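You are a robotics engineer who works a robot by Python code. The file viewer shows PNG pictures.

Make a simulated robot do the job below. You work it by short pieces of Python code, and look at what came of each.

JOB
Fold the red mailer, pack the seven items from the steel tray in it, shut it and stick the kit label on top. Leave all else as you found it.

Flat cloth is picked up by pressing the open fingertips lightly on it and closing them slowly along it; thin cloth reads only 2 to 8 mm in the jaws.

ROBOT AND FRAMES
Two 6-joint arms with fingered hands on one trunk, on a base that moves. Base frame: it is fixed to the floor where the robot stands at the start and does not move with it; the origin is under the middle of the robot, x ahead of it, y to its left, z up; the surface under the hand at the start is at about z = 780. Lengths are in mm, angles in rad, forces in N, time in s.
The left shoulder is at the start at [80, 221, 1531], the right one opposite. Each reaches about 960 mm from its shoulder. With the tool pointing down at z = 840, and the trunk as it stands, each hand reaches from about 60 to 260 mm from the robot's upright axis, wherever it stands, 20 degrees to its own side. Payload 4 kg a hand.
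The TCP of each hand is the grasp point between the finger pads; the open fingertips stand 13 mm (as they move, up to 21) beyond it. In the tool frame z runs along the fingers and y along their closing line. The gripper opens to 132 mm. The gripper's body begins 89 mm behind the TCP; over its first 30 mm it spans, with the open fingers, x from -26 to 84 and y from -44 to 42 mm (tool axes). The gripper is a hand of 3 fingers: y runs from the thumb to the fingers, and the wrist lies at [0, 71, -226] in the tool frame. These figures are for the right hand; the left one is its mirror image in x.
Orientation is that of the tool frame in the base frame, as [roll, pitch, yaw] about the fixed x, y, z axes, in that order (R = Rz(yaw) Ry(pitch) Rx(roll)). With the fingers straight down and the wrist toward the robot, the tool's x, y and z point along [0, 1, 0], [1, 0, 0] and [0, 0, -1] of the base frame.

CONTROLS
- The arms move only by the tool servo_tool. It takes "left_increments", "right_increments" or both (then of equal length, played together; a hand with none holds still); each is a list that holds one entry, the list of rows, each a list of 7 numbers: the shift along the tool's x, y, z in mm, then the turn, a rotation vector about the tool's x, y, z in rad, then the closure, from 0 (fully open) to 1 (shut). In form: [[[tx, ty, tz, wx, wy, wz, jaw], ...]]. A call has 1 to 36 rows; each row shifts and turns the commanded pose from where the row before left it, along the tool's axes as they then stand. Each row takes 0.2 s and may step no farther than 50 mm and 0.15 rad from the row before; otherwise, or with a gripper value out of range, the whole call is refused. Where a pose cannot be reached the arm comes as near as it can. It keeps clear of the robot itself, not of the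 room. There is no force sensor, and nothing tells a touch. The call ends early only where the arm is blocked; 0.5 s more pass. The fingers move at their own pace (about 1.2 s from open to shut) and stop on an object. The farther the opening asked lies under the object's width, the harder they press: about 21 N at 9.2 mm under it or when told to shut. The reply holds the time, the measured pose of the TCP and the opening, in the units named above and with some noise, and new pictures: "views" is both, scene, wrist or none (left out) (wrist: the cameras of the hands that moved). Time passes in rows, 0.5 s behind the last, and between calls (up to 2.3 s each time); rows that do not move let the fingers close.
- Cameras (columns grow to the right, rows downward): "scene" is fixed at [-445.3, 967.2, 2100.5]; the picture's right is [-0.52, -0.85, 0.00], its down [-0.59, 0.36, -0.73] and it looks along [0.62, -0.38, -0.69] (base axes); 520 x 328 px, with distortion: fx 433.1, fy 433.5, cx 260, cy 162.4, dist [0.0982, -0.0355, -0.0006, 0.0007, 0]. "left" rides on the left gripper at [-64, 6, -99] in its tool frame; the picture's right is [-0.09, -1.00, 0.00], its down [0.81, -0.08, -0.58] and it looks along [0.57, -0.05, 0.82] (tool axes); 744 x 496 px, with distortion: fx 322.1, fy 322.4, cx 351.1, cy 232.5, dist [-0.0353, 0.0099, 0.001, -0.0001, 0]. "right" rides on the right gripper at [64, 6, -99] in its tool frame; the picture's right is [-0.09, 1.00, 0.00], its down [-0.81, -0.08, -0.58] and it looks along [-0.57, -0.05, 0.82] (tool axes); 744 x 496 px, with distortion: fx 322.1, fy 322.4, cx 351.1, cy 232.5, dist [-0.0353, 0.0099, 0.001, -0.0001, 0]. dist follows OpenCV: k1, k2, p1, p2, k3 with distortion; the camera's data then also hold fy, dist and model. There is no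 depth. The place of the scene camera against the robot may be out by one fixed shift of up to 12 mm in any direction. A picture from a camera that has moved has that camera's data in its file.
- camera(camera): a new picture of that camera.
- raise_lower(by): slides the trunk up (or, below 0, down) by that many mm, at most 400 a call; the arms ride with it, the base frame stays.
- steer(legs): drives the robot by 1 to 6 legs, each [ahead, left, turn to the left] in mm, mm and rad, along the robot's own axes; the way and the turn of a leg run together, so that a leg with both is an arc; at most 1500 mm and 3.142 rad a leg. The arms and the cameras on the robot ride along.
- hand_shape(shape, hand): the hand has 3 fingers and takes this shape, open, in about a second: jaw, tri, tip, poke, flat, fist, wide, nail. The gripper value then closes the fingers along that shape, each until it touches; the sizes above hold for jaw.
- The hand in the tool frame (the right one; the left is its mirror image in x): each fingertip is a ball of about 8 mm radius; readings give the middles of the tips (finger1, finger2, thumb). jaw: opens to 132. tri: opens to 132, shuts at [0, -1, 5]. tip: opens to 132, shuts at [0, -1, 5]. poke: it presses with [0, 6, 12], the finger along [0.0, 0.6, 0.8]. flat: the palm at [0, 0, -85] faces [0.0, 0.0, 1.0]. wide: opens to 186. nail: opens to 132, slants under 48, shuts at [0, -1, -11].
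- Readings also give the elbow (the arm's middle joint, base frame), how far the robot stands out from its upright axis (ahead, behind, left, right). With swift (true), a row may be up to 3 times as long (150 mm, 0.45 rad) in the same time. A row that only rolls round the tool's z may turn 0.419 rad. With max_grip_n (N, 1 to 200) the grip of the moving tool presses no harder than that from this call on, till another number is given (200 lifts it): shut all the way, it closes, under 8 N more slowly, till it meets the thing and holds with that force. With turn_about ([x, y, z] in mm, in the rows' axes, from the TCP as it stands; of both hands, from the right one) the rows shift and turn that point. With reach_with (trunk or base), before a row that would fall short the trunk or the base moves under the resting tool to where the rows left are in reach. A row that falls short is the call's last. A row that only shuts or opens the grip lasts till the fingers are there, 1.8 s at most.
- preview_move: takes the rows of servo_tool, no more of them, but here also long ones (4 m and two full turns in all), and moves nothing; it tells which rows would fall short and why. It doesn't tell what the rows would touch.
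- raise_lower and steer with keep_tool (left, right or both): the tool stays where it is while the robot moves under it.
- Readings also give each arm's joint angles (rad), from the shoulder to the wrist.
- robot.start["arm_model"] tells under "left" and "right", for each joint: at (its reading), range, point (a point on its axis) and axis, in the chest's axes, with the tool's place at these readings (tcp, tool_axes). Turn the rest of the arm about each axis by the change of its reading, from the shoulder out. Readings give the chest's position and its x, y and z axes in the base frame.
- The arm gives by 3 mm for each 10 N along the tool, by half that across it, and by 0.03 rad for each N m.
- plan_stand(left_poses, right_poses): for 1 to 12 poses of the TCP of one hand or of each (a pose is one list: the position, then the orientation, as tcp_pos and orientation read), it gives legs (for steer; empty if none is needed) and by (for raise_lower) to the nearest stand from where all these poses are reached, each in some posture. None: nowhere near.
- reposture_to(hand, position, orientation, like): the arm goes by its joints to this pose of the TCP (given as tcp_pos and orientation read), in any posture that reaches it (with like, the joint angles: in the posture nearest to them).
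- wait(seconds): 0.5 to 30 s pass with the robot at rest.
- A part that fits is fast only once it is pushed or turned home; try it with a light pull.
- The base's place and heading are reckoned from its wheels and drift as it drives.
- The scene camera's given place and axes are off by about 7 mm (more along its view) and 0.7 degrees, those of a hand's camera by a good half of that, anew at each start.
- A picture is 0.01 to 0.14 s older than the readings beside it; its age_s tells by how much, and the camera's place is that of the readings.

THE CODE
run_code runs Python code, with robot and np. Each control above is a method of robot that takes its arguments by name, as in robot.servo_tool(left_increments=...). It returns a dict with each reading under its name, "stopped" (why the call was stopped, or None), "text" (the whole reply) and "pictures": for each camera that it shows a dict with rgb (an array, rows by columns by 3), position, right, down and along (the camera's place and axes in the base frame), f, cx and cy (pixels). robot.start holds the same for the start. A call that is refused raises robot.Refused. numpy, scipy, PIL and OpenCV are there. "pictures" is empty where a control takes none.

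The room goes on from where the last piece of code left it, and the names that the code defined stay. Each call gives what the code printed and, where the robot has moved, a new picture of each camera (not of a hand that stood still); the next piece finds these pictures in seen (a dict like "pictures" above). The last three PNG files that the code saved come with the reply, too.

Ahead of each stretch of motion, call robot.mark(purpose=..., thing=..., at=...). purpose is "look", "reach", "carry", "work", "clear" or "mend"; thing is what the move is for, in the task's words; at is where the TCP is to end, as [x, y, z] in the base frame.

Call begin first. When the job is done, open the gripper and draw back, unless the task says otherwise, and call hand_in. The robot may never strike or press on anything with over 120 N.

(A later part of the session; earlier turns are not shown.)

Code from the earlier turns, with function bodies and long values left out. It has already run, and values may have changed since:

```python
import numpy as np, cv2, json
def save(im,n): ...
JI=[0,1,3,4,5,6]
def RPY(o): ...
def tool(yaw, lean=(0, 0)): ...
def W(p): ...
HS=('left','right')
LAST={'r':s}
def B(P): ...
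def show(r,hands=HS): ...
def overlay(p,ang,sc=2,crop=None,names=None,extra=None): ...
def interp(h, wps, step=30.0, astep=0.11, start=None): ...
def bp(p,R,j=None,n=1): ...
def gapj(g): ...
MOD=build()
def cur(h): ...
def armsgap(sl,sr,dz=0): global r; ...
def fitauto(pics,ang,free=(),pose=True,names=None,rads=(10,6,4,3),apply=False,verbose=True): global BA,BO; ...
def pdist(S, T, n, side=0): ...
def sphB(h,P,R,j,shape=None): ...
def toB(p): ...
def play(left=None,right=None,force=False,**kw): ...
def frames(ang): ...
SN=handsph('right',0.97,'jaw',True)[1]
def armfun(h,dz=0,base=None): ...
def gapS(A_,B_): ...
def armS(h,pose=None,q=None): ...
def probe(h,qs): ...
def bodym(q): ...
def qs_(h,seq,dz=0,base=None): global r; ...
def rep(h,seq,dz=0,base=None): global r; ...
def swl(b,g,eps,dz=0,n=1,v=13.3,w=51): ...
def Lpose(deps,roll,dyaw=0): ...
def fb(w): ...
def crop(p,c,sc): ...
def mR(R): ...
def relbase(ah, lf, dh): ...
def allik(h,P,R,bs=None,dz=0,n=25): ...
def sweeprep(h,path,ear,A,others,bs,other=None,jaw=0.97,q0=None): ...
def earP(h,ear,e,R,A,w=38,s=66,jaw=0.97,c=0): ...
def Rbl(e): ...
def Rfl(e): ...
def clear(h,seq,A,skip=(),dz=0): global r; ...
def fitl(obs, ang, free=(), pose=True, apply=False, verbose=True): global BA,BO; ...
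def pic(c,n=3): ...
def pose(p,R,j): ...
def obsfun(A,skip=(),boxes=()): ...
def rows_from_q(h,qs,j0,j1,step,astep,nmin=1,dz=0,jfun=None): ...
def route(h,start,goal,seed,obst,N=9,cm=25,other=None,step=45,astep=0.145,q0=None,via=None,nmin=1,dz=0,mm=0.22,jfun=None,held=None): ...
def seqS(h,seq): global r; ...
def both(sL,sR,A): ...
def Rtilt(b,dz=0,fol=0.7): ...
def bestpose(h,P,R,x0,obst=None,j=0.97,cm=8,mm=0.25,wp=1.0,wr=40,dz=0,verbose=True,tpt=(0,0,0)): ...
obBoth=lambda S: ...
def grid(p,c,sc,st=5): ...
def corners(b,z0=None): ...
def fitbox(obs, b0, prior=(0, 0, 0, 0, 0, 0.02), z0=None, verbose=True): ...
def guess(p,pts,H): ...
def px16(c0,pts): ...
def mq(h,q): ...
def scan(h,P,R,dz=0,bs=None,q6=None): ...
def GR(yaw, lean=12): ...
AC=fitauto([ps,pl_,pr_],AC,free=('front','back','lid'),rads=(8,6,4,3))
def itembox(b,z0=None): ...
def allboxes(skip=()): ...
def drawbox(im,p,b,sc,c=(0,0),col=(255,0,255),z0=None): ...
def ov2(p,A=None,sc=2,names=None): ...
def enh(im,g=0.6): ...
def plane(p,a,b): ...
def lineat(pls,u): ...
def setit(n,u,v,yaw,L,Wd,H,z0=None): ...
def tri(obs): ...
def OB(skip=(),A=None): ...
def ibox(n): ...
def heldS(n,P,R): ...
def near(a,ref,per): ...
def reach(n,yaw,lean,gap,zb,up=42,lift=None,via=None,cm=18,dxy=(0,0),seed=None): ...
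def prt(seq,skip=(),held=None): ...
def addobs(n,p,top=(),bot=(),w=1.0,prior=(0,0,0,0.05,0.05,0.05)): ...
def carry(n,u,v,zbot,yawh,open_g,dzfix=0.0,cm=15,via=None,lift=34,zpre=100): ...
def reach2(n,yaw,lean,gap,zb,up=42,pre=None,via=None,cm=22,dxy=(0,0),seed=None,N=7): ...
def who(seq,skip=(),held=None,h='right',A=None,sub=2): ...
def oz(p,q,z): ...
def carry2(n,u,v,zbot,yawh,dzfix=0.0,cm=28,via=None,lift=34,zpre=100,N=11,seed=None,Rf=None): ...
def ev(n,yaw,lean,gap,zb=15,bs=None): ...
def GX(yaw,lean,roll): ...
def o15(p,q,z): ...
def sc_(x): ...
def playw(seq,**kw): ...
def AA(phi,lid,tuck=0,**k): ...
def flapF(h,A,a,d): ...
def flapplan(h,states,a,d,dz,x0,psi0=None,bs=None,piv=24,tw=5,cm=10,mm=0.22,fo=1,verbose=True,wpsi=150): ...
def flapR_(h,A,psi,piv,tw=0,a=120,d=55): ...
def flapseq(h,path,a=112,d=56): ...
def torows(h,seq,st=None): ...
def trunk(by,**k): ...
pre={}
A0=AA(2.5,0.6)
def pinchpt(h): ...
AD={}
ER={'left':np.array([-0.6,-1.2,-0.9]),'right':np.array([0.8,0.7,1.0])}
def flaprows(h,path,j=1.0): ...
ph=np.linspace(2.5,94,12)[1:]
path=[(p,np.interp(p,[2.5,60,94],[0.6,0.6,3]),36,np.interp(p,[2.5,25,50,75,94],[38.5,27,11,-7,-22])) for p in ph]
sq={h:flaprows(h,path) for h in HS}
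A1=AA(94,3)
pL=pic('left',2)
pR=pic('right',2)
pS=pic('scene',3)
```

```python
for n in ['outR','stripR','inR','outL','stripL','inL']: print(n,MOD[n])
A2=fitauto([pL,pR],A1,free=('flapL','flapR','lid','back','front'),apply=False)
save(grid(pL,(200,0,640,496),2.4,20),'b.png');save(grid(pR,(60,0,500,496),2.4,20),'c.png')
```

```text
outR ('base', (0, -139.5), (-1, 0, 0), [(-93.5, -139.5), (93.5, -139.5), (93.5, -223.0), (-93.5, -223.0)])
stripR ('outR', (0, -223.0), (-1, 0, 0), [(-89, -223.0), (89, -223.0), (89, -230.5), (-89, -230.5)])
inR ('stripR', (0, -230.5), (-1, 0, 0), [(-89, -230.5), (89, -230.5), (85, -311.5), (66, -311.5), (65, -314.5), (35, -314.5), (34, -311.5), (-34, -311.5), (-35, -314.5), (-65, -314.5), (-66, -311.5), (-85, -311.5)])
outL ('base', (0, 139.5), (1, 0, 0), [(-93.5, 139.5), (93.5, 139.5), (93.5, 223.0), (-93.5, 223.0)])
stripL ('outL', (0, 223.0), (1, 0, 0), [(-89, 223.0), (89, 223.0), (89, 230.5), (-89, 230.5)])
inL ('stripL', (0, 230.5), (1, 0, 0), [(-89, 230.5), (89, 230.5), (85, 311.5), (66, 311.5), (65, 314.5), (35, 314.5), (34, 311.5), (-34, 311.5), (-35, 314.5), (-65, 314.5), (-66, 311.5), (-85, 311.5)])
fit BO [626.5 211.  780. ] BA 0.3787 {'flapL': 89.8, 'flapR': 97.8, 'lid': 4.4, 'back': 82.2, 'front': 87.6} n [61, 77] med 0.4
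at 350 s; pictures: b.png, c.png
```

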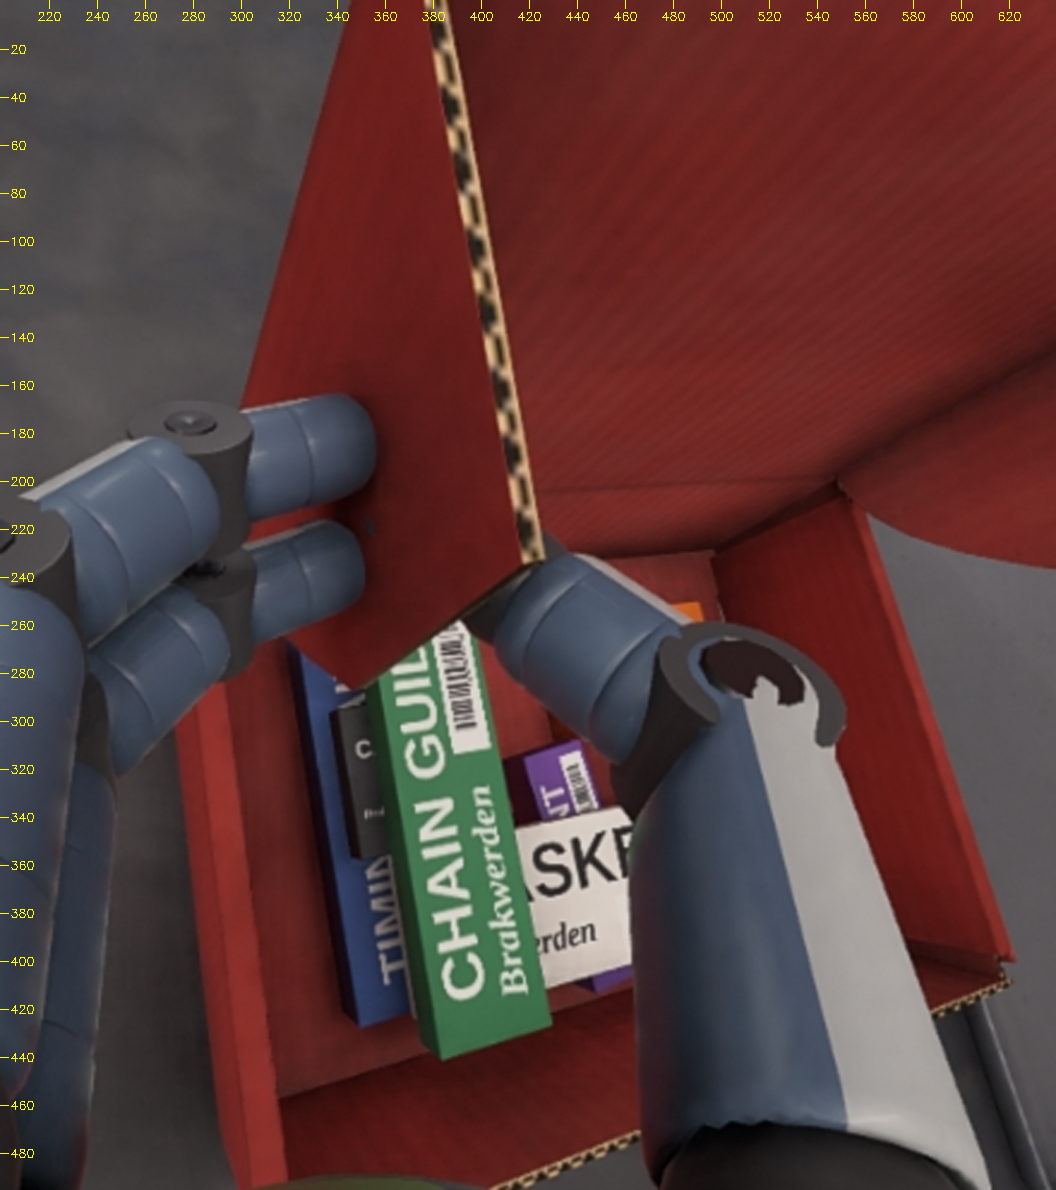

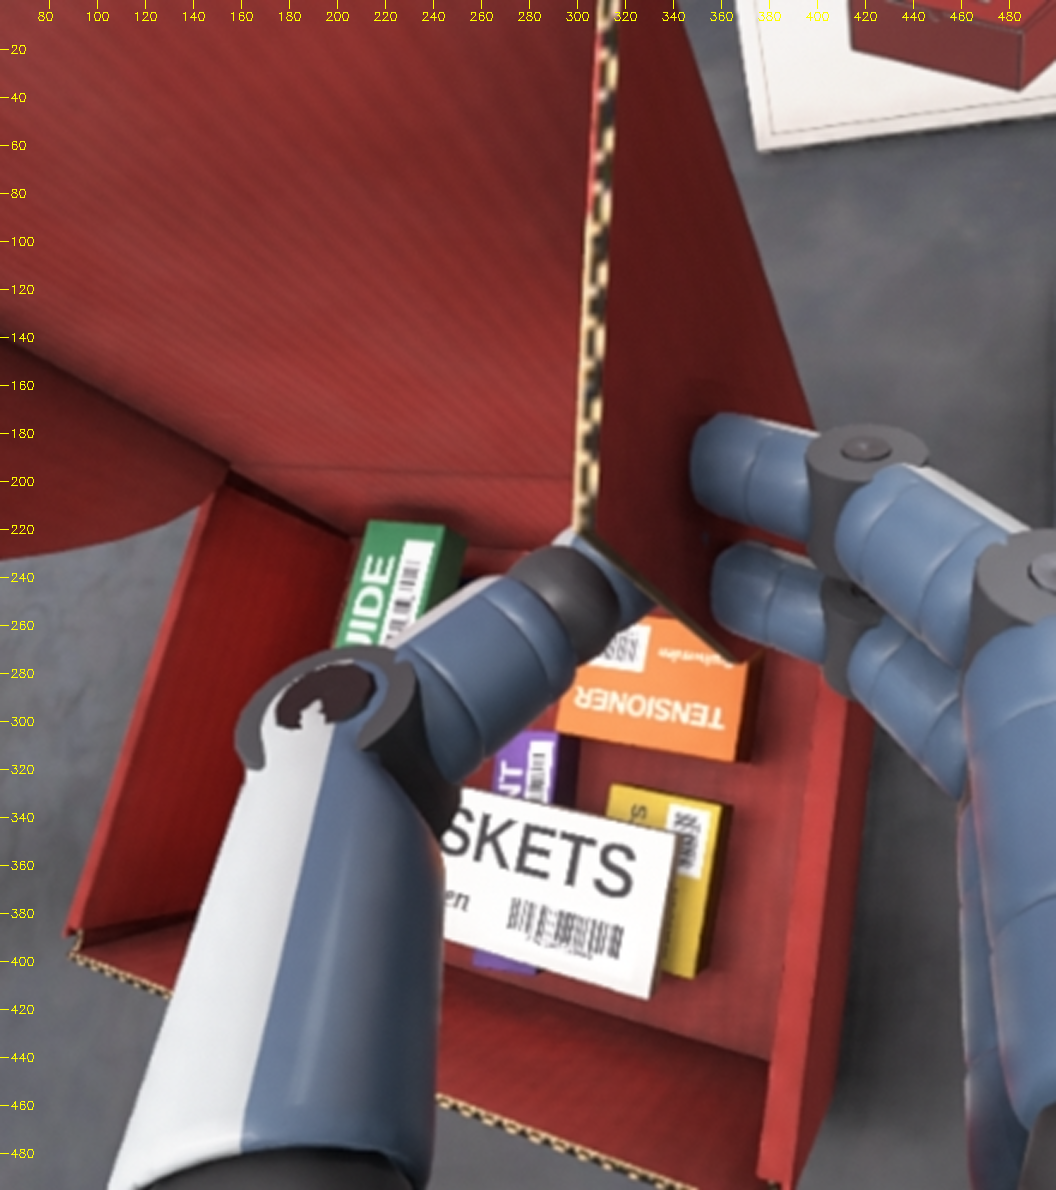

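```python
def G(x0,*pp): return [(x0+(X+0.5)/2.4-0.5,(Y+0.5)/2.4-0.5) for X,Y in pp]
def strip(p,side,edge,px):
    sg=1 if side=='L' else -1;v=sg*(222.0 if edge=='o' else 231.5);return (p,'strip'+side,(-89,v),(89,v),-1.0,px)
obs=[strip(pL,'L','o',G(200,(175,730),(225,1150))),strip(pL,'L','i',G(200,(222,690),(288,1180))),strip(pL,'R','i',G(200,(845,505),(1003,960))),strip(pL,'R','o',G(200,(868,515),(1017,962))),
 (pL,'lid',(180,128.5),(350,128.5),-1,G(200,(352,0),(243,395))),(pL,'flapL',(321.5,202.5),(348.5,127.5),0,G(200,(437,0),(533,560))),(pL,'flapL',(321.5,202.5),(253.5,202.5),-1,G(200,(525,564),(350,688))),
 (pL,'base',(-92,100),(-92,-100),1,G(200,(285,1095),(425,1058))),(pL,'front',(-174.5,100),(-174.5,-100),0,G(200,(495,1190),(640,1137),(935,1013),(1010,982))),(pL,'back',(174.5,100),(174.5,-100),1,G(200,(545,492),(835,480))),
 strip(pR,'R','i',G(60,(822,690),(758,1180))),strip(pR,'R','o',G(60,(848,700),(790,1185))),strip(pR,'L','i',G(60,(225,487),(80,935))),strip(pR,'L','o',G(60,(200,505),(64,935))),
 (pR,'lid',(180,-128.5),(350,-128.5),-1,G(60,(682,0),(815,425))),(pR,'flapR',(321.5,-202.5),(348.5,-127.5),0,G(60,(608,0),(584,530))),(pR,'flapR',(321.5,-202.5),(253.5,-202.5),0,G(60,(586,534),(735,662))),
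 (pR,'base',(-92,100),(-92,-100),1,G(60,(445,985),(770,1062))),(pR,'front',(-174.5,100),(-174.5,-100),0,G(60,(440,1098),(690,1188),(72,957),(168,995))),(pR,'back',(174.5,100),(174.5,-100),1,G(60,(235,466),(570,478)))]
A2=fitl(obs,A1,free=('flapL','flapR','lid','back','front'))
A2l=fitl([o for o in obs if o[0] is pL],A1,free=('flapL','lid','back','front'))
A2r=fitl([o for o in obs if o[0] is pR],A1,free=('flapR','lid','back','front'))
```

```text
BO [626.7 219.2 780. ] BA 0.3702 {'flapL': np.float64(98.5), 'flapR': np.float64(88.9), 'lid': np.float64(0.2), 'back': np.float64(86.3), 'front': np.float64(84.9)} res [-8.  -5.3 -1.4  1.3 -0.2  2.2  0.6  0.8  0.6  0.5  4.7  0.4  7.4  5.2 -0.7  0.8  0.2  1.  -0.6 -0.7 -1.8 -0.9  1.7  2.3 -0.9  0.4  3.   3.3  2.1  3.9 -3.3 -3.  -1.9  0.9  1.1  0.   6.1 -1.  -0.3
 -1.8  1.2  1.   3.3  2.4]
BO [626.5 218.5 780. ] BA 0.3649 {'flapL': np.float64(98.3), 'lid': np.float64(1.9), 'back': np.float64(84.6), 'front': np.float64(85.1)} res [-9.  -5.6 -2.5  1.1 -0.8  2.2  0.1  0.7  0.1  0.3  2.7 -0.1 -0.1  0.7 -0.5  0.8  0.5  1.  -1.1 -1.3  0.3  0.1]
BO [624.7 217.8 780. ] BA 0.3851 {'flapR': np.float64(88.5), 'lid': np.float64(-0.0), 'back': np.float64(86.4), 'front': np.float64(86.6)} res [ 1.7 -0.1 -0.9 -2.   3.4  2.4  2.5  3.  -0.1 -1.2  0.3 -0.2  0.1 -0.5  4.  -1.6  0.2 -0.  -0.3  0.  -0.3  0.2]
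at 350 s; pictures: none, as the robot has not moved
```

```python
BO=np.array([626.4,218.8,780.]);BA=0.371
A1=dict(AA(94,1.2),flapL=98.3,flapR=88.9,back=85.3)
for h in HS:
    p0,ea,ed,n=flapF(h,A1,0,0);p=pinchpt(h);AD[h]=((p-p0)@ea,(p-p0)@ed);print(h,p.round(1),np.round(AD[h],1),((p-p0)@n).round(1))
AC['back']=85
ER={'left':np.array([0,0.8,0.6]),'right':np.array([0.3,0.3,1.8])}
ll=np.array([4,9,15,22,29,35,41,45.])
path=[(94,l,np.interp(l,[3,45],[36,48]),-22) for l in ll]
sq={h:flaprows(h,path) for h in HS}
for h in HS:
    rep(h,sq[h]);print(cur(h)[0].round(1),[B(p[0]).round() for p in sq[h]])
    print([int(obsfun(AA(*st[:2]),skip=('flapL','flapR'))(sphB(h,*toB(p)[:2],0.98,'jaw')).min()) for p,st in zip(sq[h],path)])
```

```text
left [ 54.  121.9 198.6] [113.4  53. ] 2.0
right [  48.3 -127.1  198.4] [112.8  58.4] -1.5
left 8 rows; margin 0.68 (row 7, joint 2) body 0.80 (row 4) low 98
[ 51.2 122.8 199.2] [array([ 46., 124., 198.]), array([ 37., 124., 193.]), array([ 25., 124., 186.]), array([ 13., 124., 176.]), array([  2., 124., 165.]), array([ -6., 124., 154.]), array([-13., 124., 143.]), array([-17., 124., 135.])]
[32, 32, 32, 32, 32, 32, 32, 27]
right 8 rows; margin 0.53 (row 7, joint 4) body 0.19 (row 3) low 93
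[  45.8 -128.8  197.6] [array([  41., -125.,  196.]), array([  31., -125.,  191.]), array([  20., -125.,  183.]), array([   8., -125.,  173.]), array([  -3., -125.,  161.]), array([ -10., -125.,  150.]), array([ -17., -125.,  138.]), array([ -21., -125.,  130.])]
[38, 38, 38, 38, 38, 38, 30, 22]
at 350 s; pictures: none, as the robot has not moved
```

```python
PH={'left':93,'right':95.5}
sq={h:flaprows(h,[(PH[h],)+p[1:] for p in path]) for h in HS}
robot.mark(purpose='work',thing='lid of the red mailer',at=sq['right'][-1][0].round().tolist())
r=play(left=sq['left'],right=sq['right'])
A1=AA(94,45)
pL=pic('left',2);pR=pic('right',2);pS=pic('scene',4)
save(overlay(pL,A1,1.6),'b.png');save(overlay(pR,A1,1.6),'c.png');save(overlay(pS,A1,6,crop=(200,70,360,220)),'a.png')
```

```text
left rows 8 min margin 0.81 at 7 end 0.81 q [ 0.03 -0.18  0.    0.99  1.9  -1.19 -0.67]
right rows 8 min margin 0.54 at 7 end 0.54 q [ 0.41 -0.12  0.    0.9   1.66 -1.46 -0.65]
t 352.0 stopped None chest [167.9, 85.6, 1574.1] base [171.3, 84.8, 0.368]
left box [-17.  125.5 138.2] err [-0.2  0.3  3.3] rerr [ 0.003 -0.01   0.01 ] gap 2.1 marg [1.84 0.96 0.97 0.95 0.82 2.31]
   tips tool [[-12.6, 6.5, 3.1], [11.8, 6.8, 5.3], [-0.1, -9.3, 3.6]] box [[-10.3, 131.1, 149.8], [-11.3, 129.6, 125.4], [-16.6, 115.5, 138.7]]
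right box [ -22.7 -124.6  133.7] err [-2.  -1.3  3.8] rerr [-0.001 -0.002 -0.006] gap 3.7 marg [1.45 1.01 0.9  1.2  0.54 2.36]
   tips tool [[12.4, 6.5, 3.5], [-11.7, 7.4, 3.0], [0.8, -7.5, 2.9]] box [[-15.8, -130.6, 144.9], [-19.3, -129.9, 121.0], [-22.1, -116.7, 135.0]]
at 352 s; pictures: scene, right, left, b.png, c.png, a.png
```

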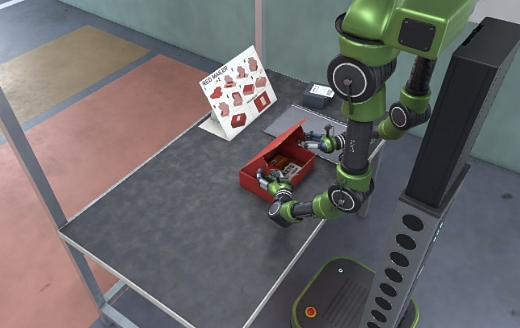

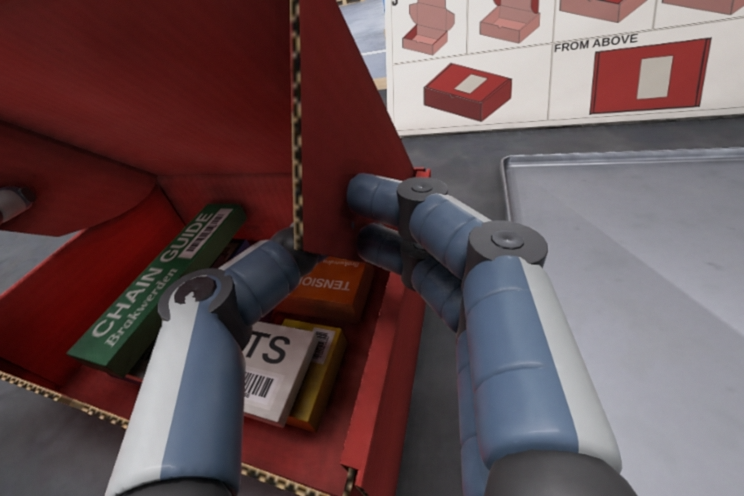

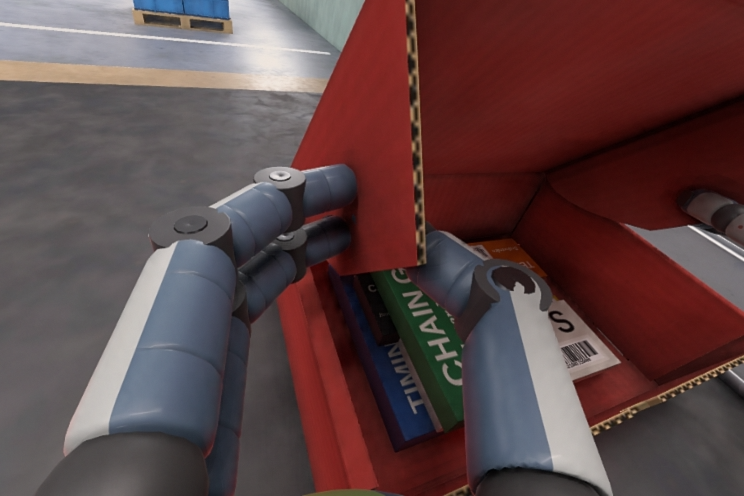

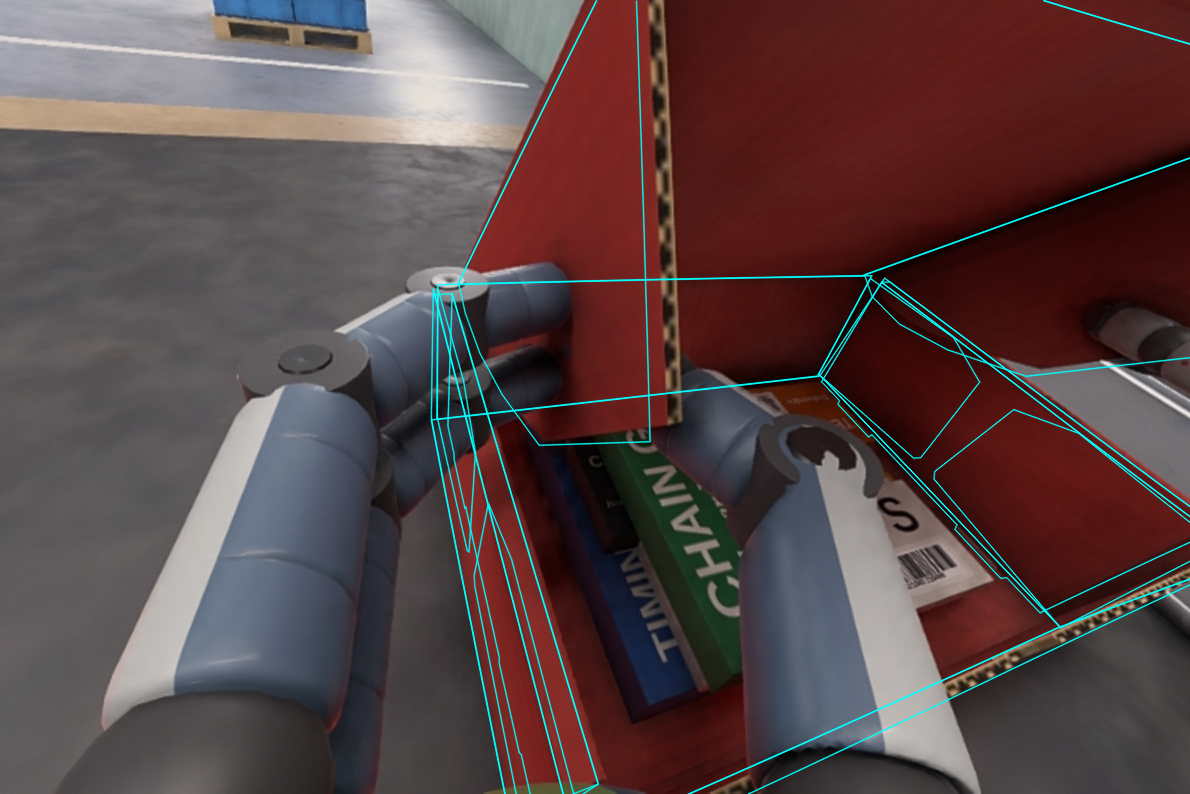

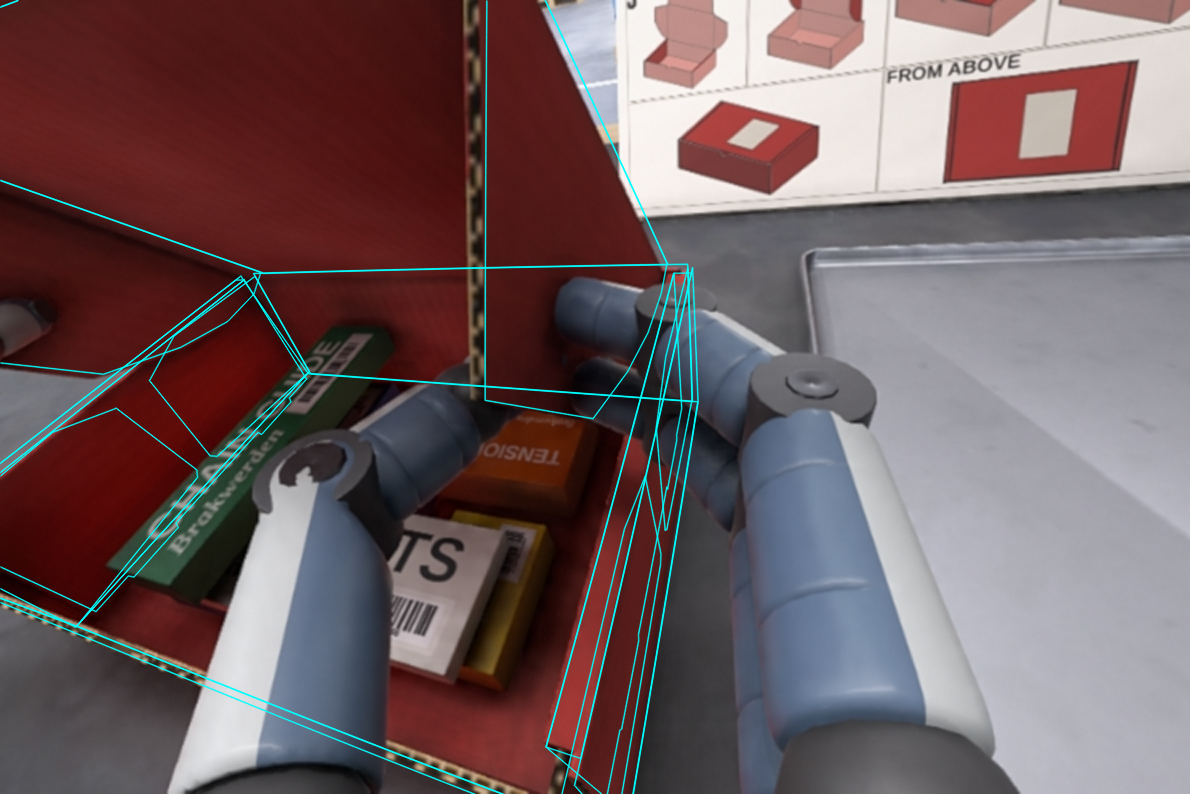

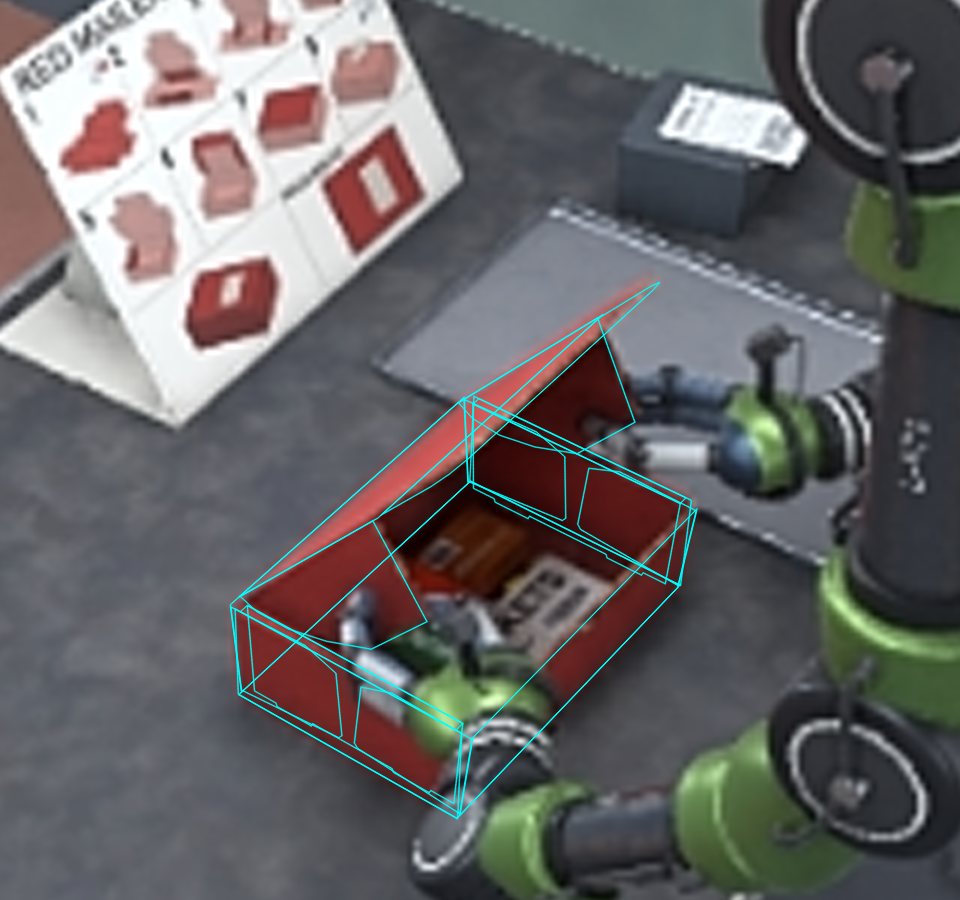

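```python
pCard3=pR
A1=fitauto([pS,pL,pR],A1,free=('lid','tuck'),pose=False,names=['lid','tuck'],rads=(6,4,3))
A1=dict(AA(94,43.7,0))
BALL=np.array([[-12,8,4.5],[12,8,4.5],[0,-9,4.]])
def tuckF(A,d,v):
    R,t=frames(A)['tuck'];return R@np.array([354.5+d,v,0])+t,R[:,0],-R[:,2]
def tuckpose(A,d,lean,v=8.5,off=0):
    R=tool(90,(lean,0));p,ed,n=tuckF(A,d,v);bb=BALL@R.T
    rad=8+2*max(0,-(R[:,2]@n))**2   # nails stand out at the very tip
    return p+n*(1+off+rad-(bb@n).min())-ed*(4.5*R[:,2]@ed),R
f,inv=armfun('left',0);q=[0.1,0,0,1.8,0.7,-1.6,1.3];SR=armS('right')
for ph,lean in[(0,24),(0,15),(20,22),(45,20),(70,18),(90,16)]:
    A=AA(94,43.7,ph);P,R=tuckpose(A,58,lean);q,e=inv(P,R,q);S=np.r_[sphB('left',P,R,1.0,'jaw'),f(q[JI])[3]];T=frames(A)
    d=pdist(S,T,'tuck');print(ph,lean,P.round(),'m %.2f'%(mq('left',q) if e<2e-3 else -e-1),q.round(2),'tuck',d.min().round(1),SN[d.argmin()],'others',obsfun(A,skip=('tuck',))(S).min().round(),'R hand',gapS(S,SR).min().round(),'tuck-R',pdist(SR,T,'tuck').min().round())
```

```text
fit BO [626.4 218.8 780. ] BA 0.3710 {'lid': 43.0, 'tuck': 7.1} n [4, 0, 0] med 0.09
0 24 [-34.   8. 285.] m 0.55 [-0.59 -0.12  0.    2.01  0.4  -1.2   2.  ] tuck -0.5 f200 others 52.0 R hand 156.0 tuck-R 73.0
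0 15 [-34.   8. 285.] m 0.60 [-0.54 -0.04  0.    1.96  0.48 -1.36  2.05] tuck -0.4 f200 others 51.0 R hand 156.0 tuck-R 73.0
20 22 [-54.   8. 273.] m 0.55 [-0.61 -0.15  0.    2.02  0.4  -1.19  2.03] tuck -0.1 f200 others 49.0 R hand 144.0 tuck-R 60.0
45 20 [-70.   8. 249.] m 0.58 [-0.63 -0.18  0.    1.98  0.41 -1.15  2.03] tuck 0.7 f200 others 42.0 R hand 124.0 tuck-R 41.0
70 18 [-72.   8. 219.] m 0.67 [-0.62 -0.18  0.    1.9   0.45 -1.11  2.  ] tuck 1.0 f100 others 38.0 R hand 103.0 tuck-R 37.0
90 16 [-69.   8. 203.] m 0.73 [-0.6  -0.15  0.    1.83  0.48 -1.1   1.98] tuck 0.7 f100 others 37.0 R hand 92.0 tuck-R 22.0
at 352 s; pictures: none, as the robot has not moved
```

```python
Pc,Rc_=cur('left')[:2];jo=gapj(24)
rel=interp('left',[bp(Pc+[0,1,0],Rc_,jo),bp(Pc+[0,2,0],Rc_,jo),bp(Pc+[-14,5,1],Rc_,jo),bp(Pc+[-44,14,6],Rc_,jo)],step=40)
A1=dict(AA(94,43.5,1),flapL=88)
P,R=tuckpose(A1,58,22,off=14)
rt=route('left',rel[-1],pose(P,R,0.97),[-0.59,-0.12,0,2.01,0.4,-1.2,2.0],OB(A=A1),N=11,cm=22,via=[(-85,190,220),(-55,140,305)],other=lambda x:SR,mm=0.2,jfun=lambda f:jo+(0.97-jo)*min(1,f*2))
who(rel+rt,h='left',A=A1)
```

```text
left 13 rows; margin 0.49 (row 10, joint 2) body 0.14 (row 6) low 99
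(-17,126,135|2 flapL-f200) (-17,127,135|2 flapL-f200) (-31,130,136|4 flapL-f200) (-61,139,141|8 flapL-th00) (-73,147,180|9 flapL-th00) (-63,157,209|26 flapL-th00) (-50,169,236|23 tuck-th10) (-37,176,264|18 tuck-th10) (-23,155,283|17 tuck-th11) (-14,123,292|21 tuck-f200) (-12,85,296|21 tuck-f201) (-15,45,297|22 tuck-f200) (-24,9,294|13 tuck-f200)
at 352 s; pictures: none, as the robot has not moved
```

```python
rel=interp('left',[bp(Pc+[0,1,0],Rc_,jo),bp(Pc+[0,2,0],Rc_,jo),bp(Pc+[-16,5,1],Rc_,jo),bp(Pc+[-52,22,8],Rc_,jo)],step=45)
rt=route('left',rel[-1],pose(P,R,0.97),[-0.59,-0.12,0,2.01,0.4,-1.2,2.0],OB(A=A1),N=11,cm=24,via=[(-85,190,220),(-55,140,305)],other=lambda x:SR,mm=0.2,jfun=lambda f:jo+(0.97-jo)*min(1,f*2))
who(rel+rt,h='left',A=A1)
robot.mark(purpose='reach',thing='tuck of the red mailer',at=W(P).round().tolist())
r=play(left=rel+rt)
pL=pic('left',2);pR=pic('right',2);pS=pic('scene',4)
save(overlay(pL,A1,1.6),'b.png');save(overlay(pR,A1,1.6),'c.png');save(overlay(pS,A1,6,crop=(200,70,360,220)),'a.png')
```

```text
left 13 rows; margin 0.52 (row 10, joint 2) body 0.14 (row 6) low 99
(-17,126,135|2 flapL-f200) (-17,127,135|2 flapL-f200) (-33,130,136|4 flapL-f200) (-69,147,143|5 flapL-th00) (-73,147,181|12 flapL-th00) (-57,153,204|23 flapL-th00) (-41,166,224|24 flapL-th00) (-29,181,246|21 tuck-th12) (-15,169,268|19 tuck-th12) (-8,136,282|21 tuck-th12) (-7,93,290|21 tuck-f200) (-11,50,295|24 tuck-f200) (-24,9,294|13 tuck-f200)
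left rows 13 min margin 0.52 at 10 end 0.56 q [-0.56 -0.07  0.    2.    0.42 -1.27  2.01]
t 356.5 stopped None chest [170.3, 84.4, 1573.6] base [171.4, 84.8, 0.368]
left box [-21.9   6.8 294.2] err [ 1.9 -1.7  0.2] rerr [-0.002 -0.003  0.002] gap 3.2 marg [1.3  1.07 0.55 2.45 0.75 0.99]
   tips tool [[-11.8, 9.7, 4.4], [12.0, 9.9, 5.0], [0.7, -11.2, 3.7]] box [[-9.3, 16.5, 294.5], [-31.2, 16.7, 285.0], [-21.2, -4.4, 290.5]]
at 357 s; pictures: scene, left, b.png, c.png, a.png
```

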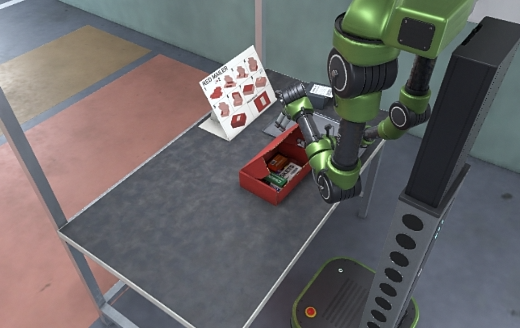

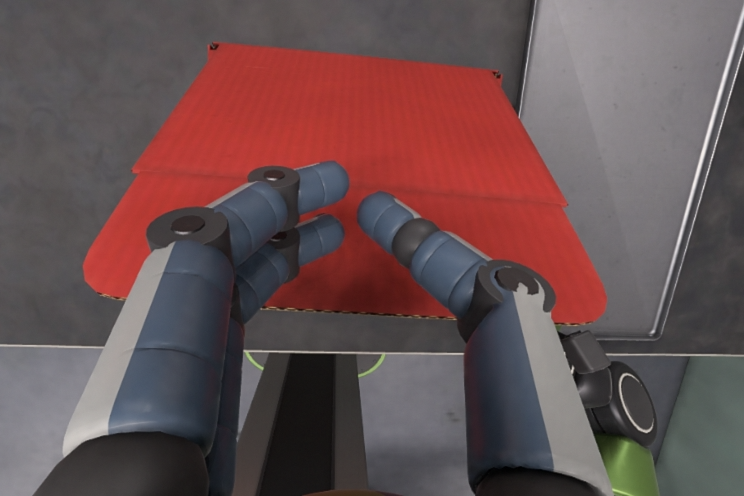

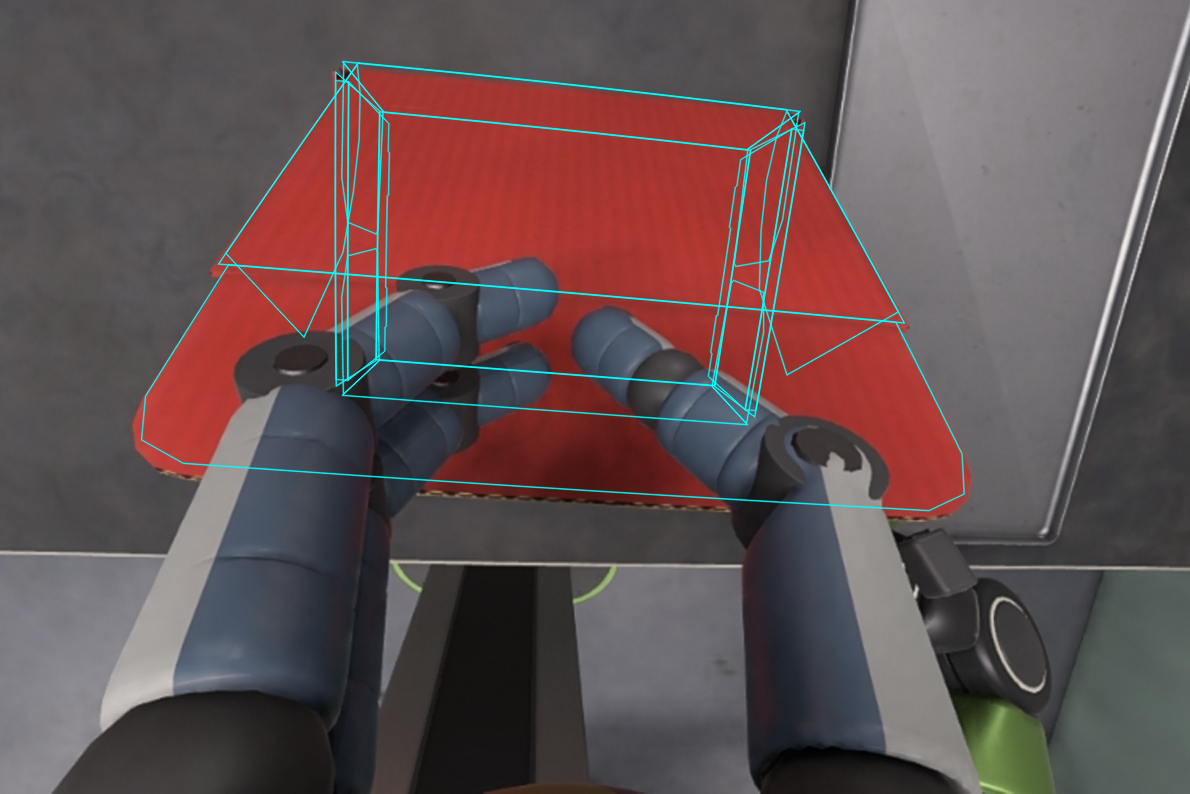

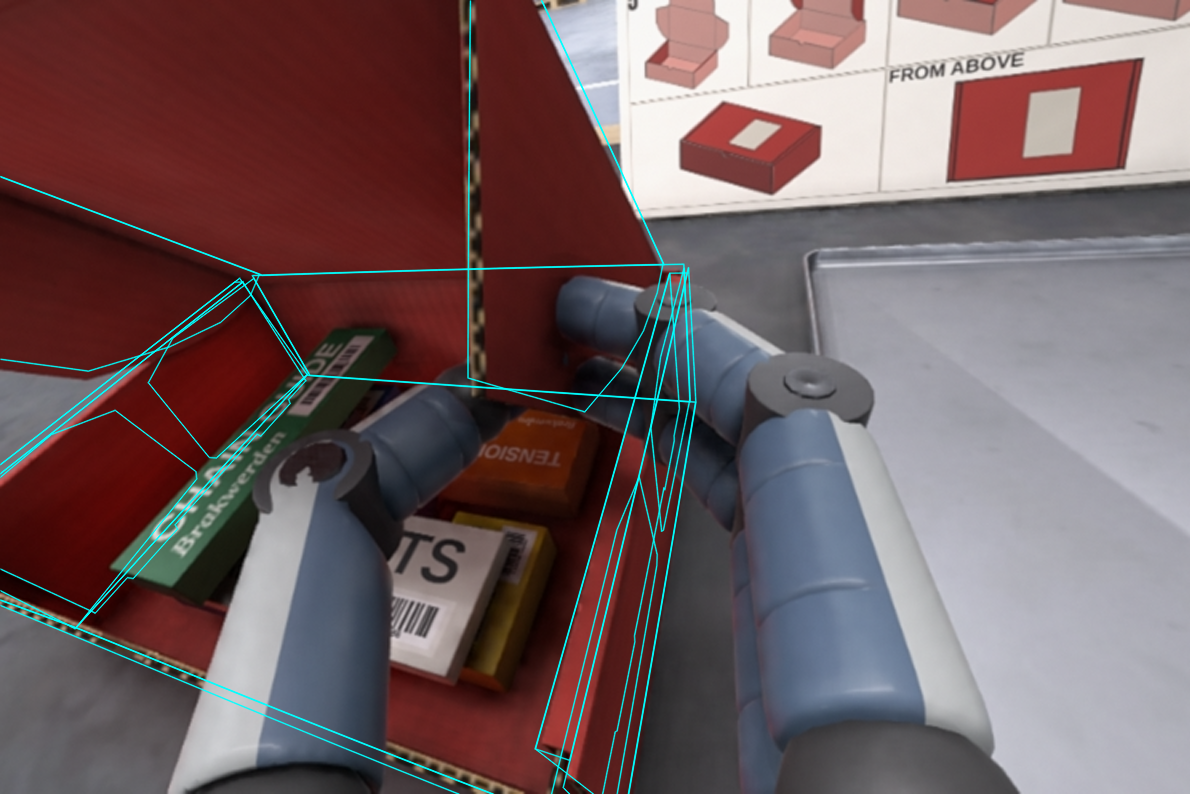

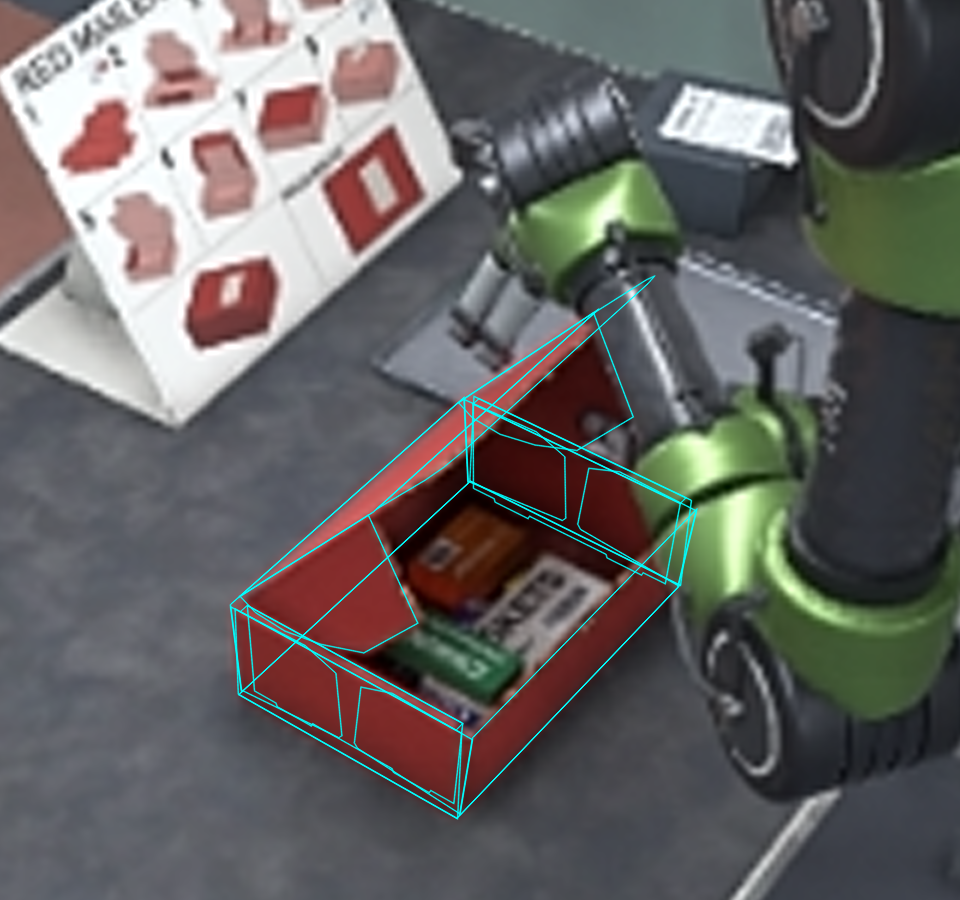

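```python
def AT(theta,tuck,back=86.3): return dict(AC,back=back,lid=theta+90-back,tuck=tuck,flapL=88.5,flapR=88.5)
ERL=np.array([1.2,-1.2,0.3])
seq=[]
for ph in (0,10,22,34,46,58,70,81,91):
    P,R=tuckpose(AT(39.5,ph),58,np.interp(ph,[0,91],[22,16]));seq.append(pose(P-ERL,R,0.97))
print([B(p[0]).round() for p in seq])
robot.mark(purpose='work',thing='tuck of the red mailer',at=seq[-1][0].round().tolist())
r=play(left=seq);show(r,['right'])
A1=AT(39.5,91)
pL=pic('left',2);pR=pic('right',2);pS=pic('scene',4)
save(overlay(pL,A1,1.6),'b.png');save(overlay(pR,A1,1.6),'c.png');save(overlay(pS,A1,6,crop=(200,70,360,220)),'a.png')
```

```text
[array([-40.,  10., 283.]), array([-50.,  10., 278.]), array([-61.,  10., 269.]), array([-70.,  10., 258.]), array([-76.,  10., 245.]), array([-78.,  10., 231.]), array([-77.,  10., 217.]), array([-76.,  10., 208.]), array([-73.,  10., 199.])]
left rows 9 min margin 0.54 at 1 end 0.72 q [-0.6  -0.17  0.    1.84  0.48 -1.09  1.98]
t 358.9 stopped None chest [172.3, 85.8, 1574.8] base [171.3, 84.8, 0.368]
left box [-72.9   8.9 200.6] err [ 0.  -0.8  1.1] rerr [-0.    -0.004  0.   ] gap 4.7 marg [1.25 0.97 0.71 2.39 0.92 1.01]
   tips tool [[-11.9, 6.6, 2.9], [12.0, 9.9, 5.0], [0.7, -11.2, 3.7]] box [[-60.7, 15.5, 201.1], [-83.0, 18.8, 192.4], [-72.6, -2.3, 196.9]]
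t 358.9 stopped None chest [172.3, 85.8, 1574.8] base [171.3, 84.8, 0.368]
right box [ -19.1 -125.7  132. ] err [ 1.6 -2.4  2.1] rerr [ 0.003  0.002 -0.001] gap 3.6 marg [1.45 1.02 0.88 1.2  0.54 2.36]
   tips tool [[11.8, 7.6, 4.1], [-12.1, 9.8, 4.0], [0.6, -7.5, 1.7]] box [[-11.3, -132.5, 142.4], [-14.0, -132.9, 118.5], [-19.7, -118.1, 133.3]]
at 359 s; pictures: scene, left, b.png, c.png, a.png
```

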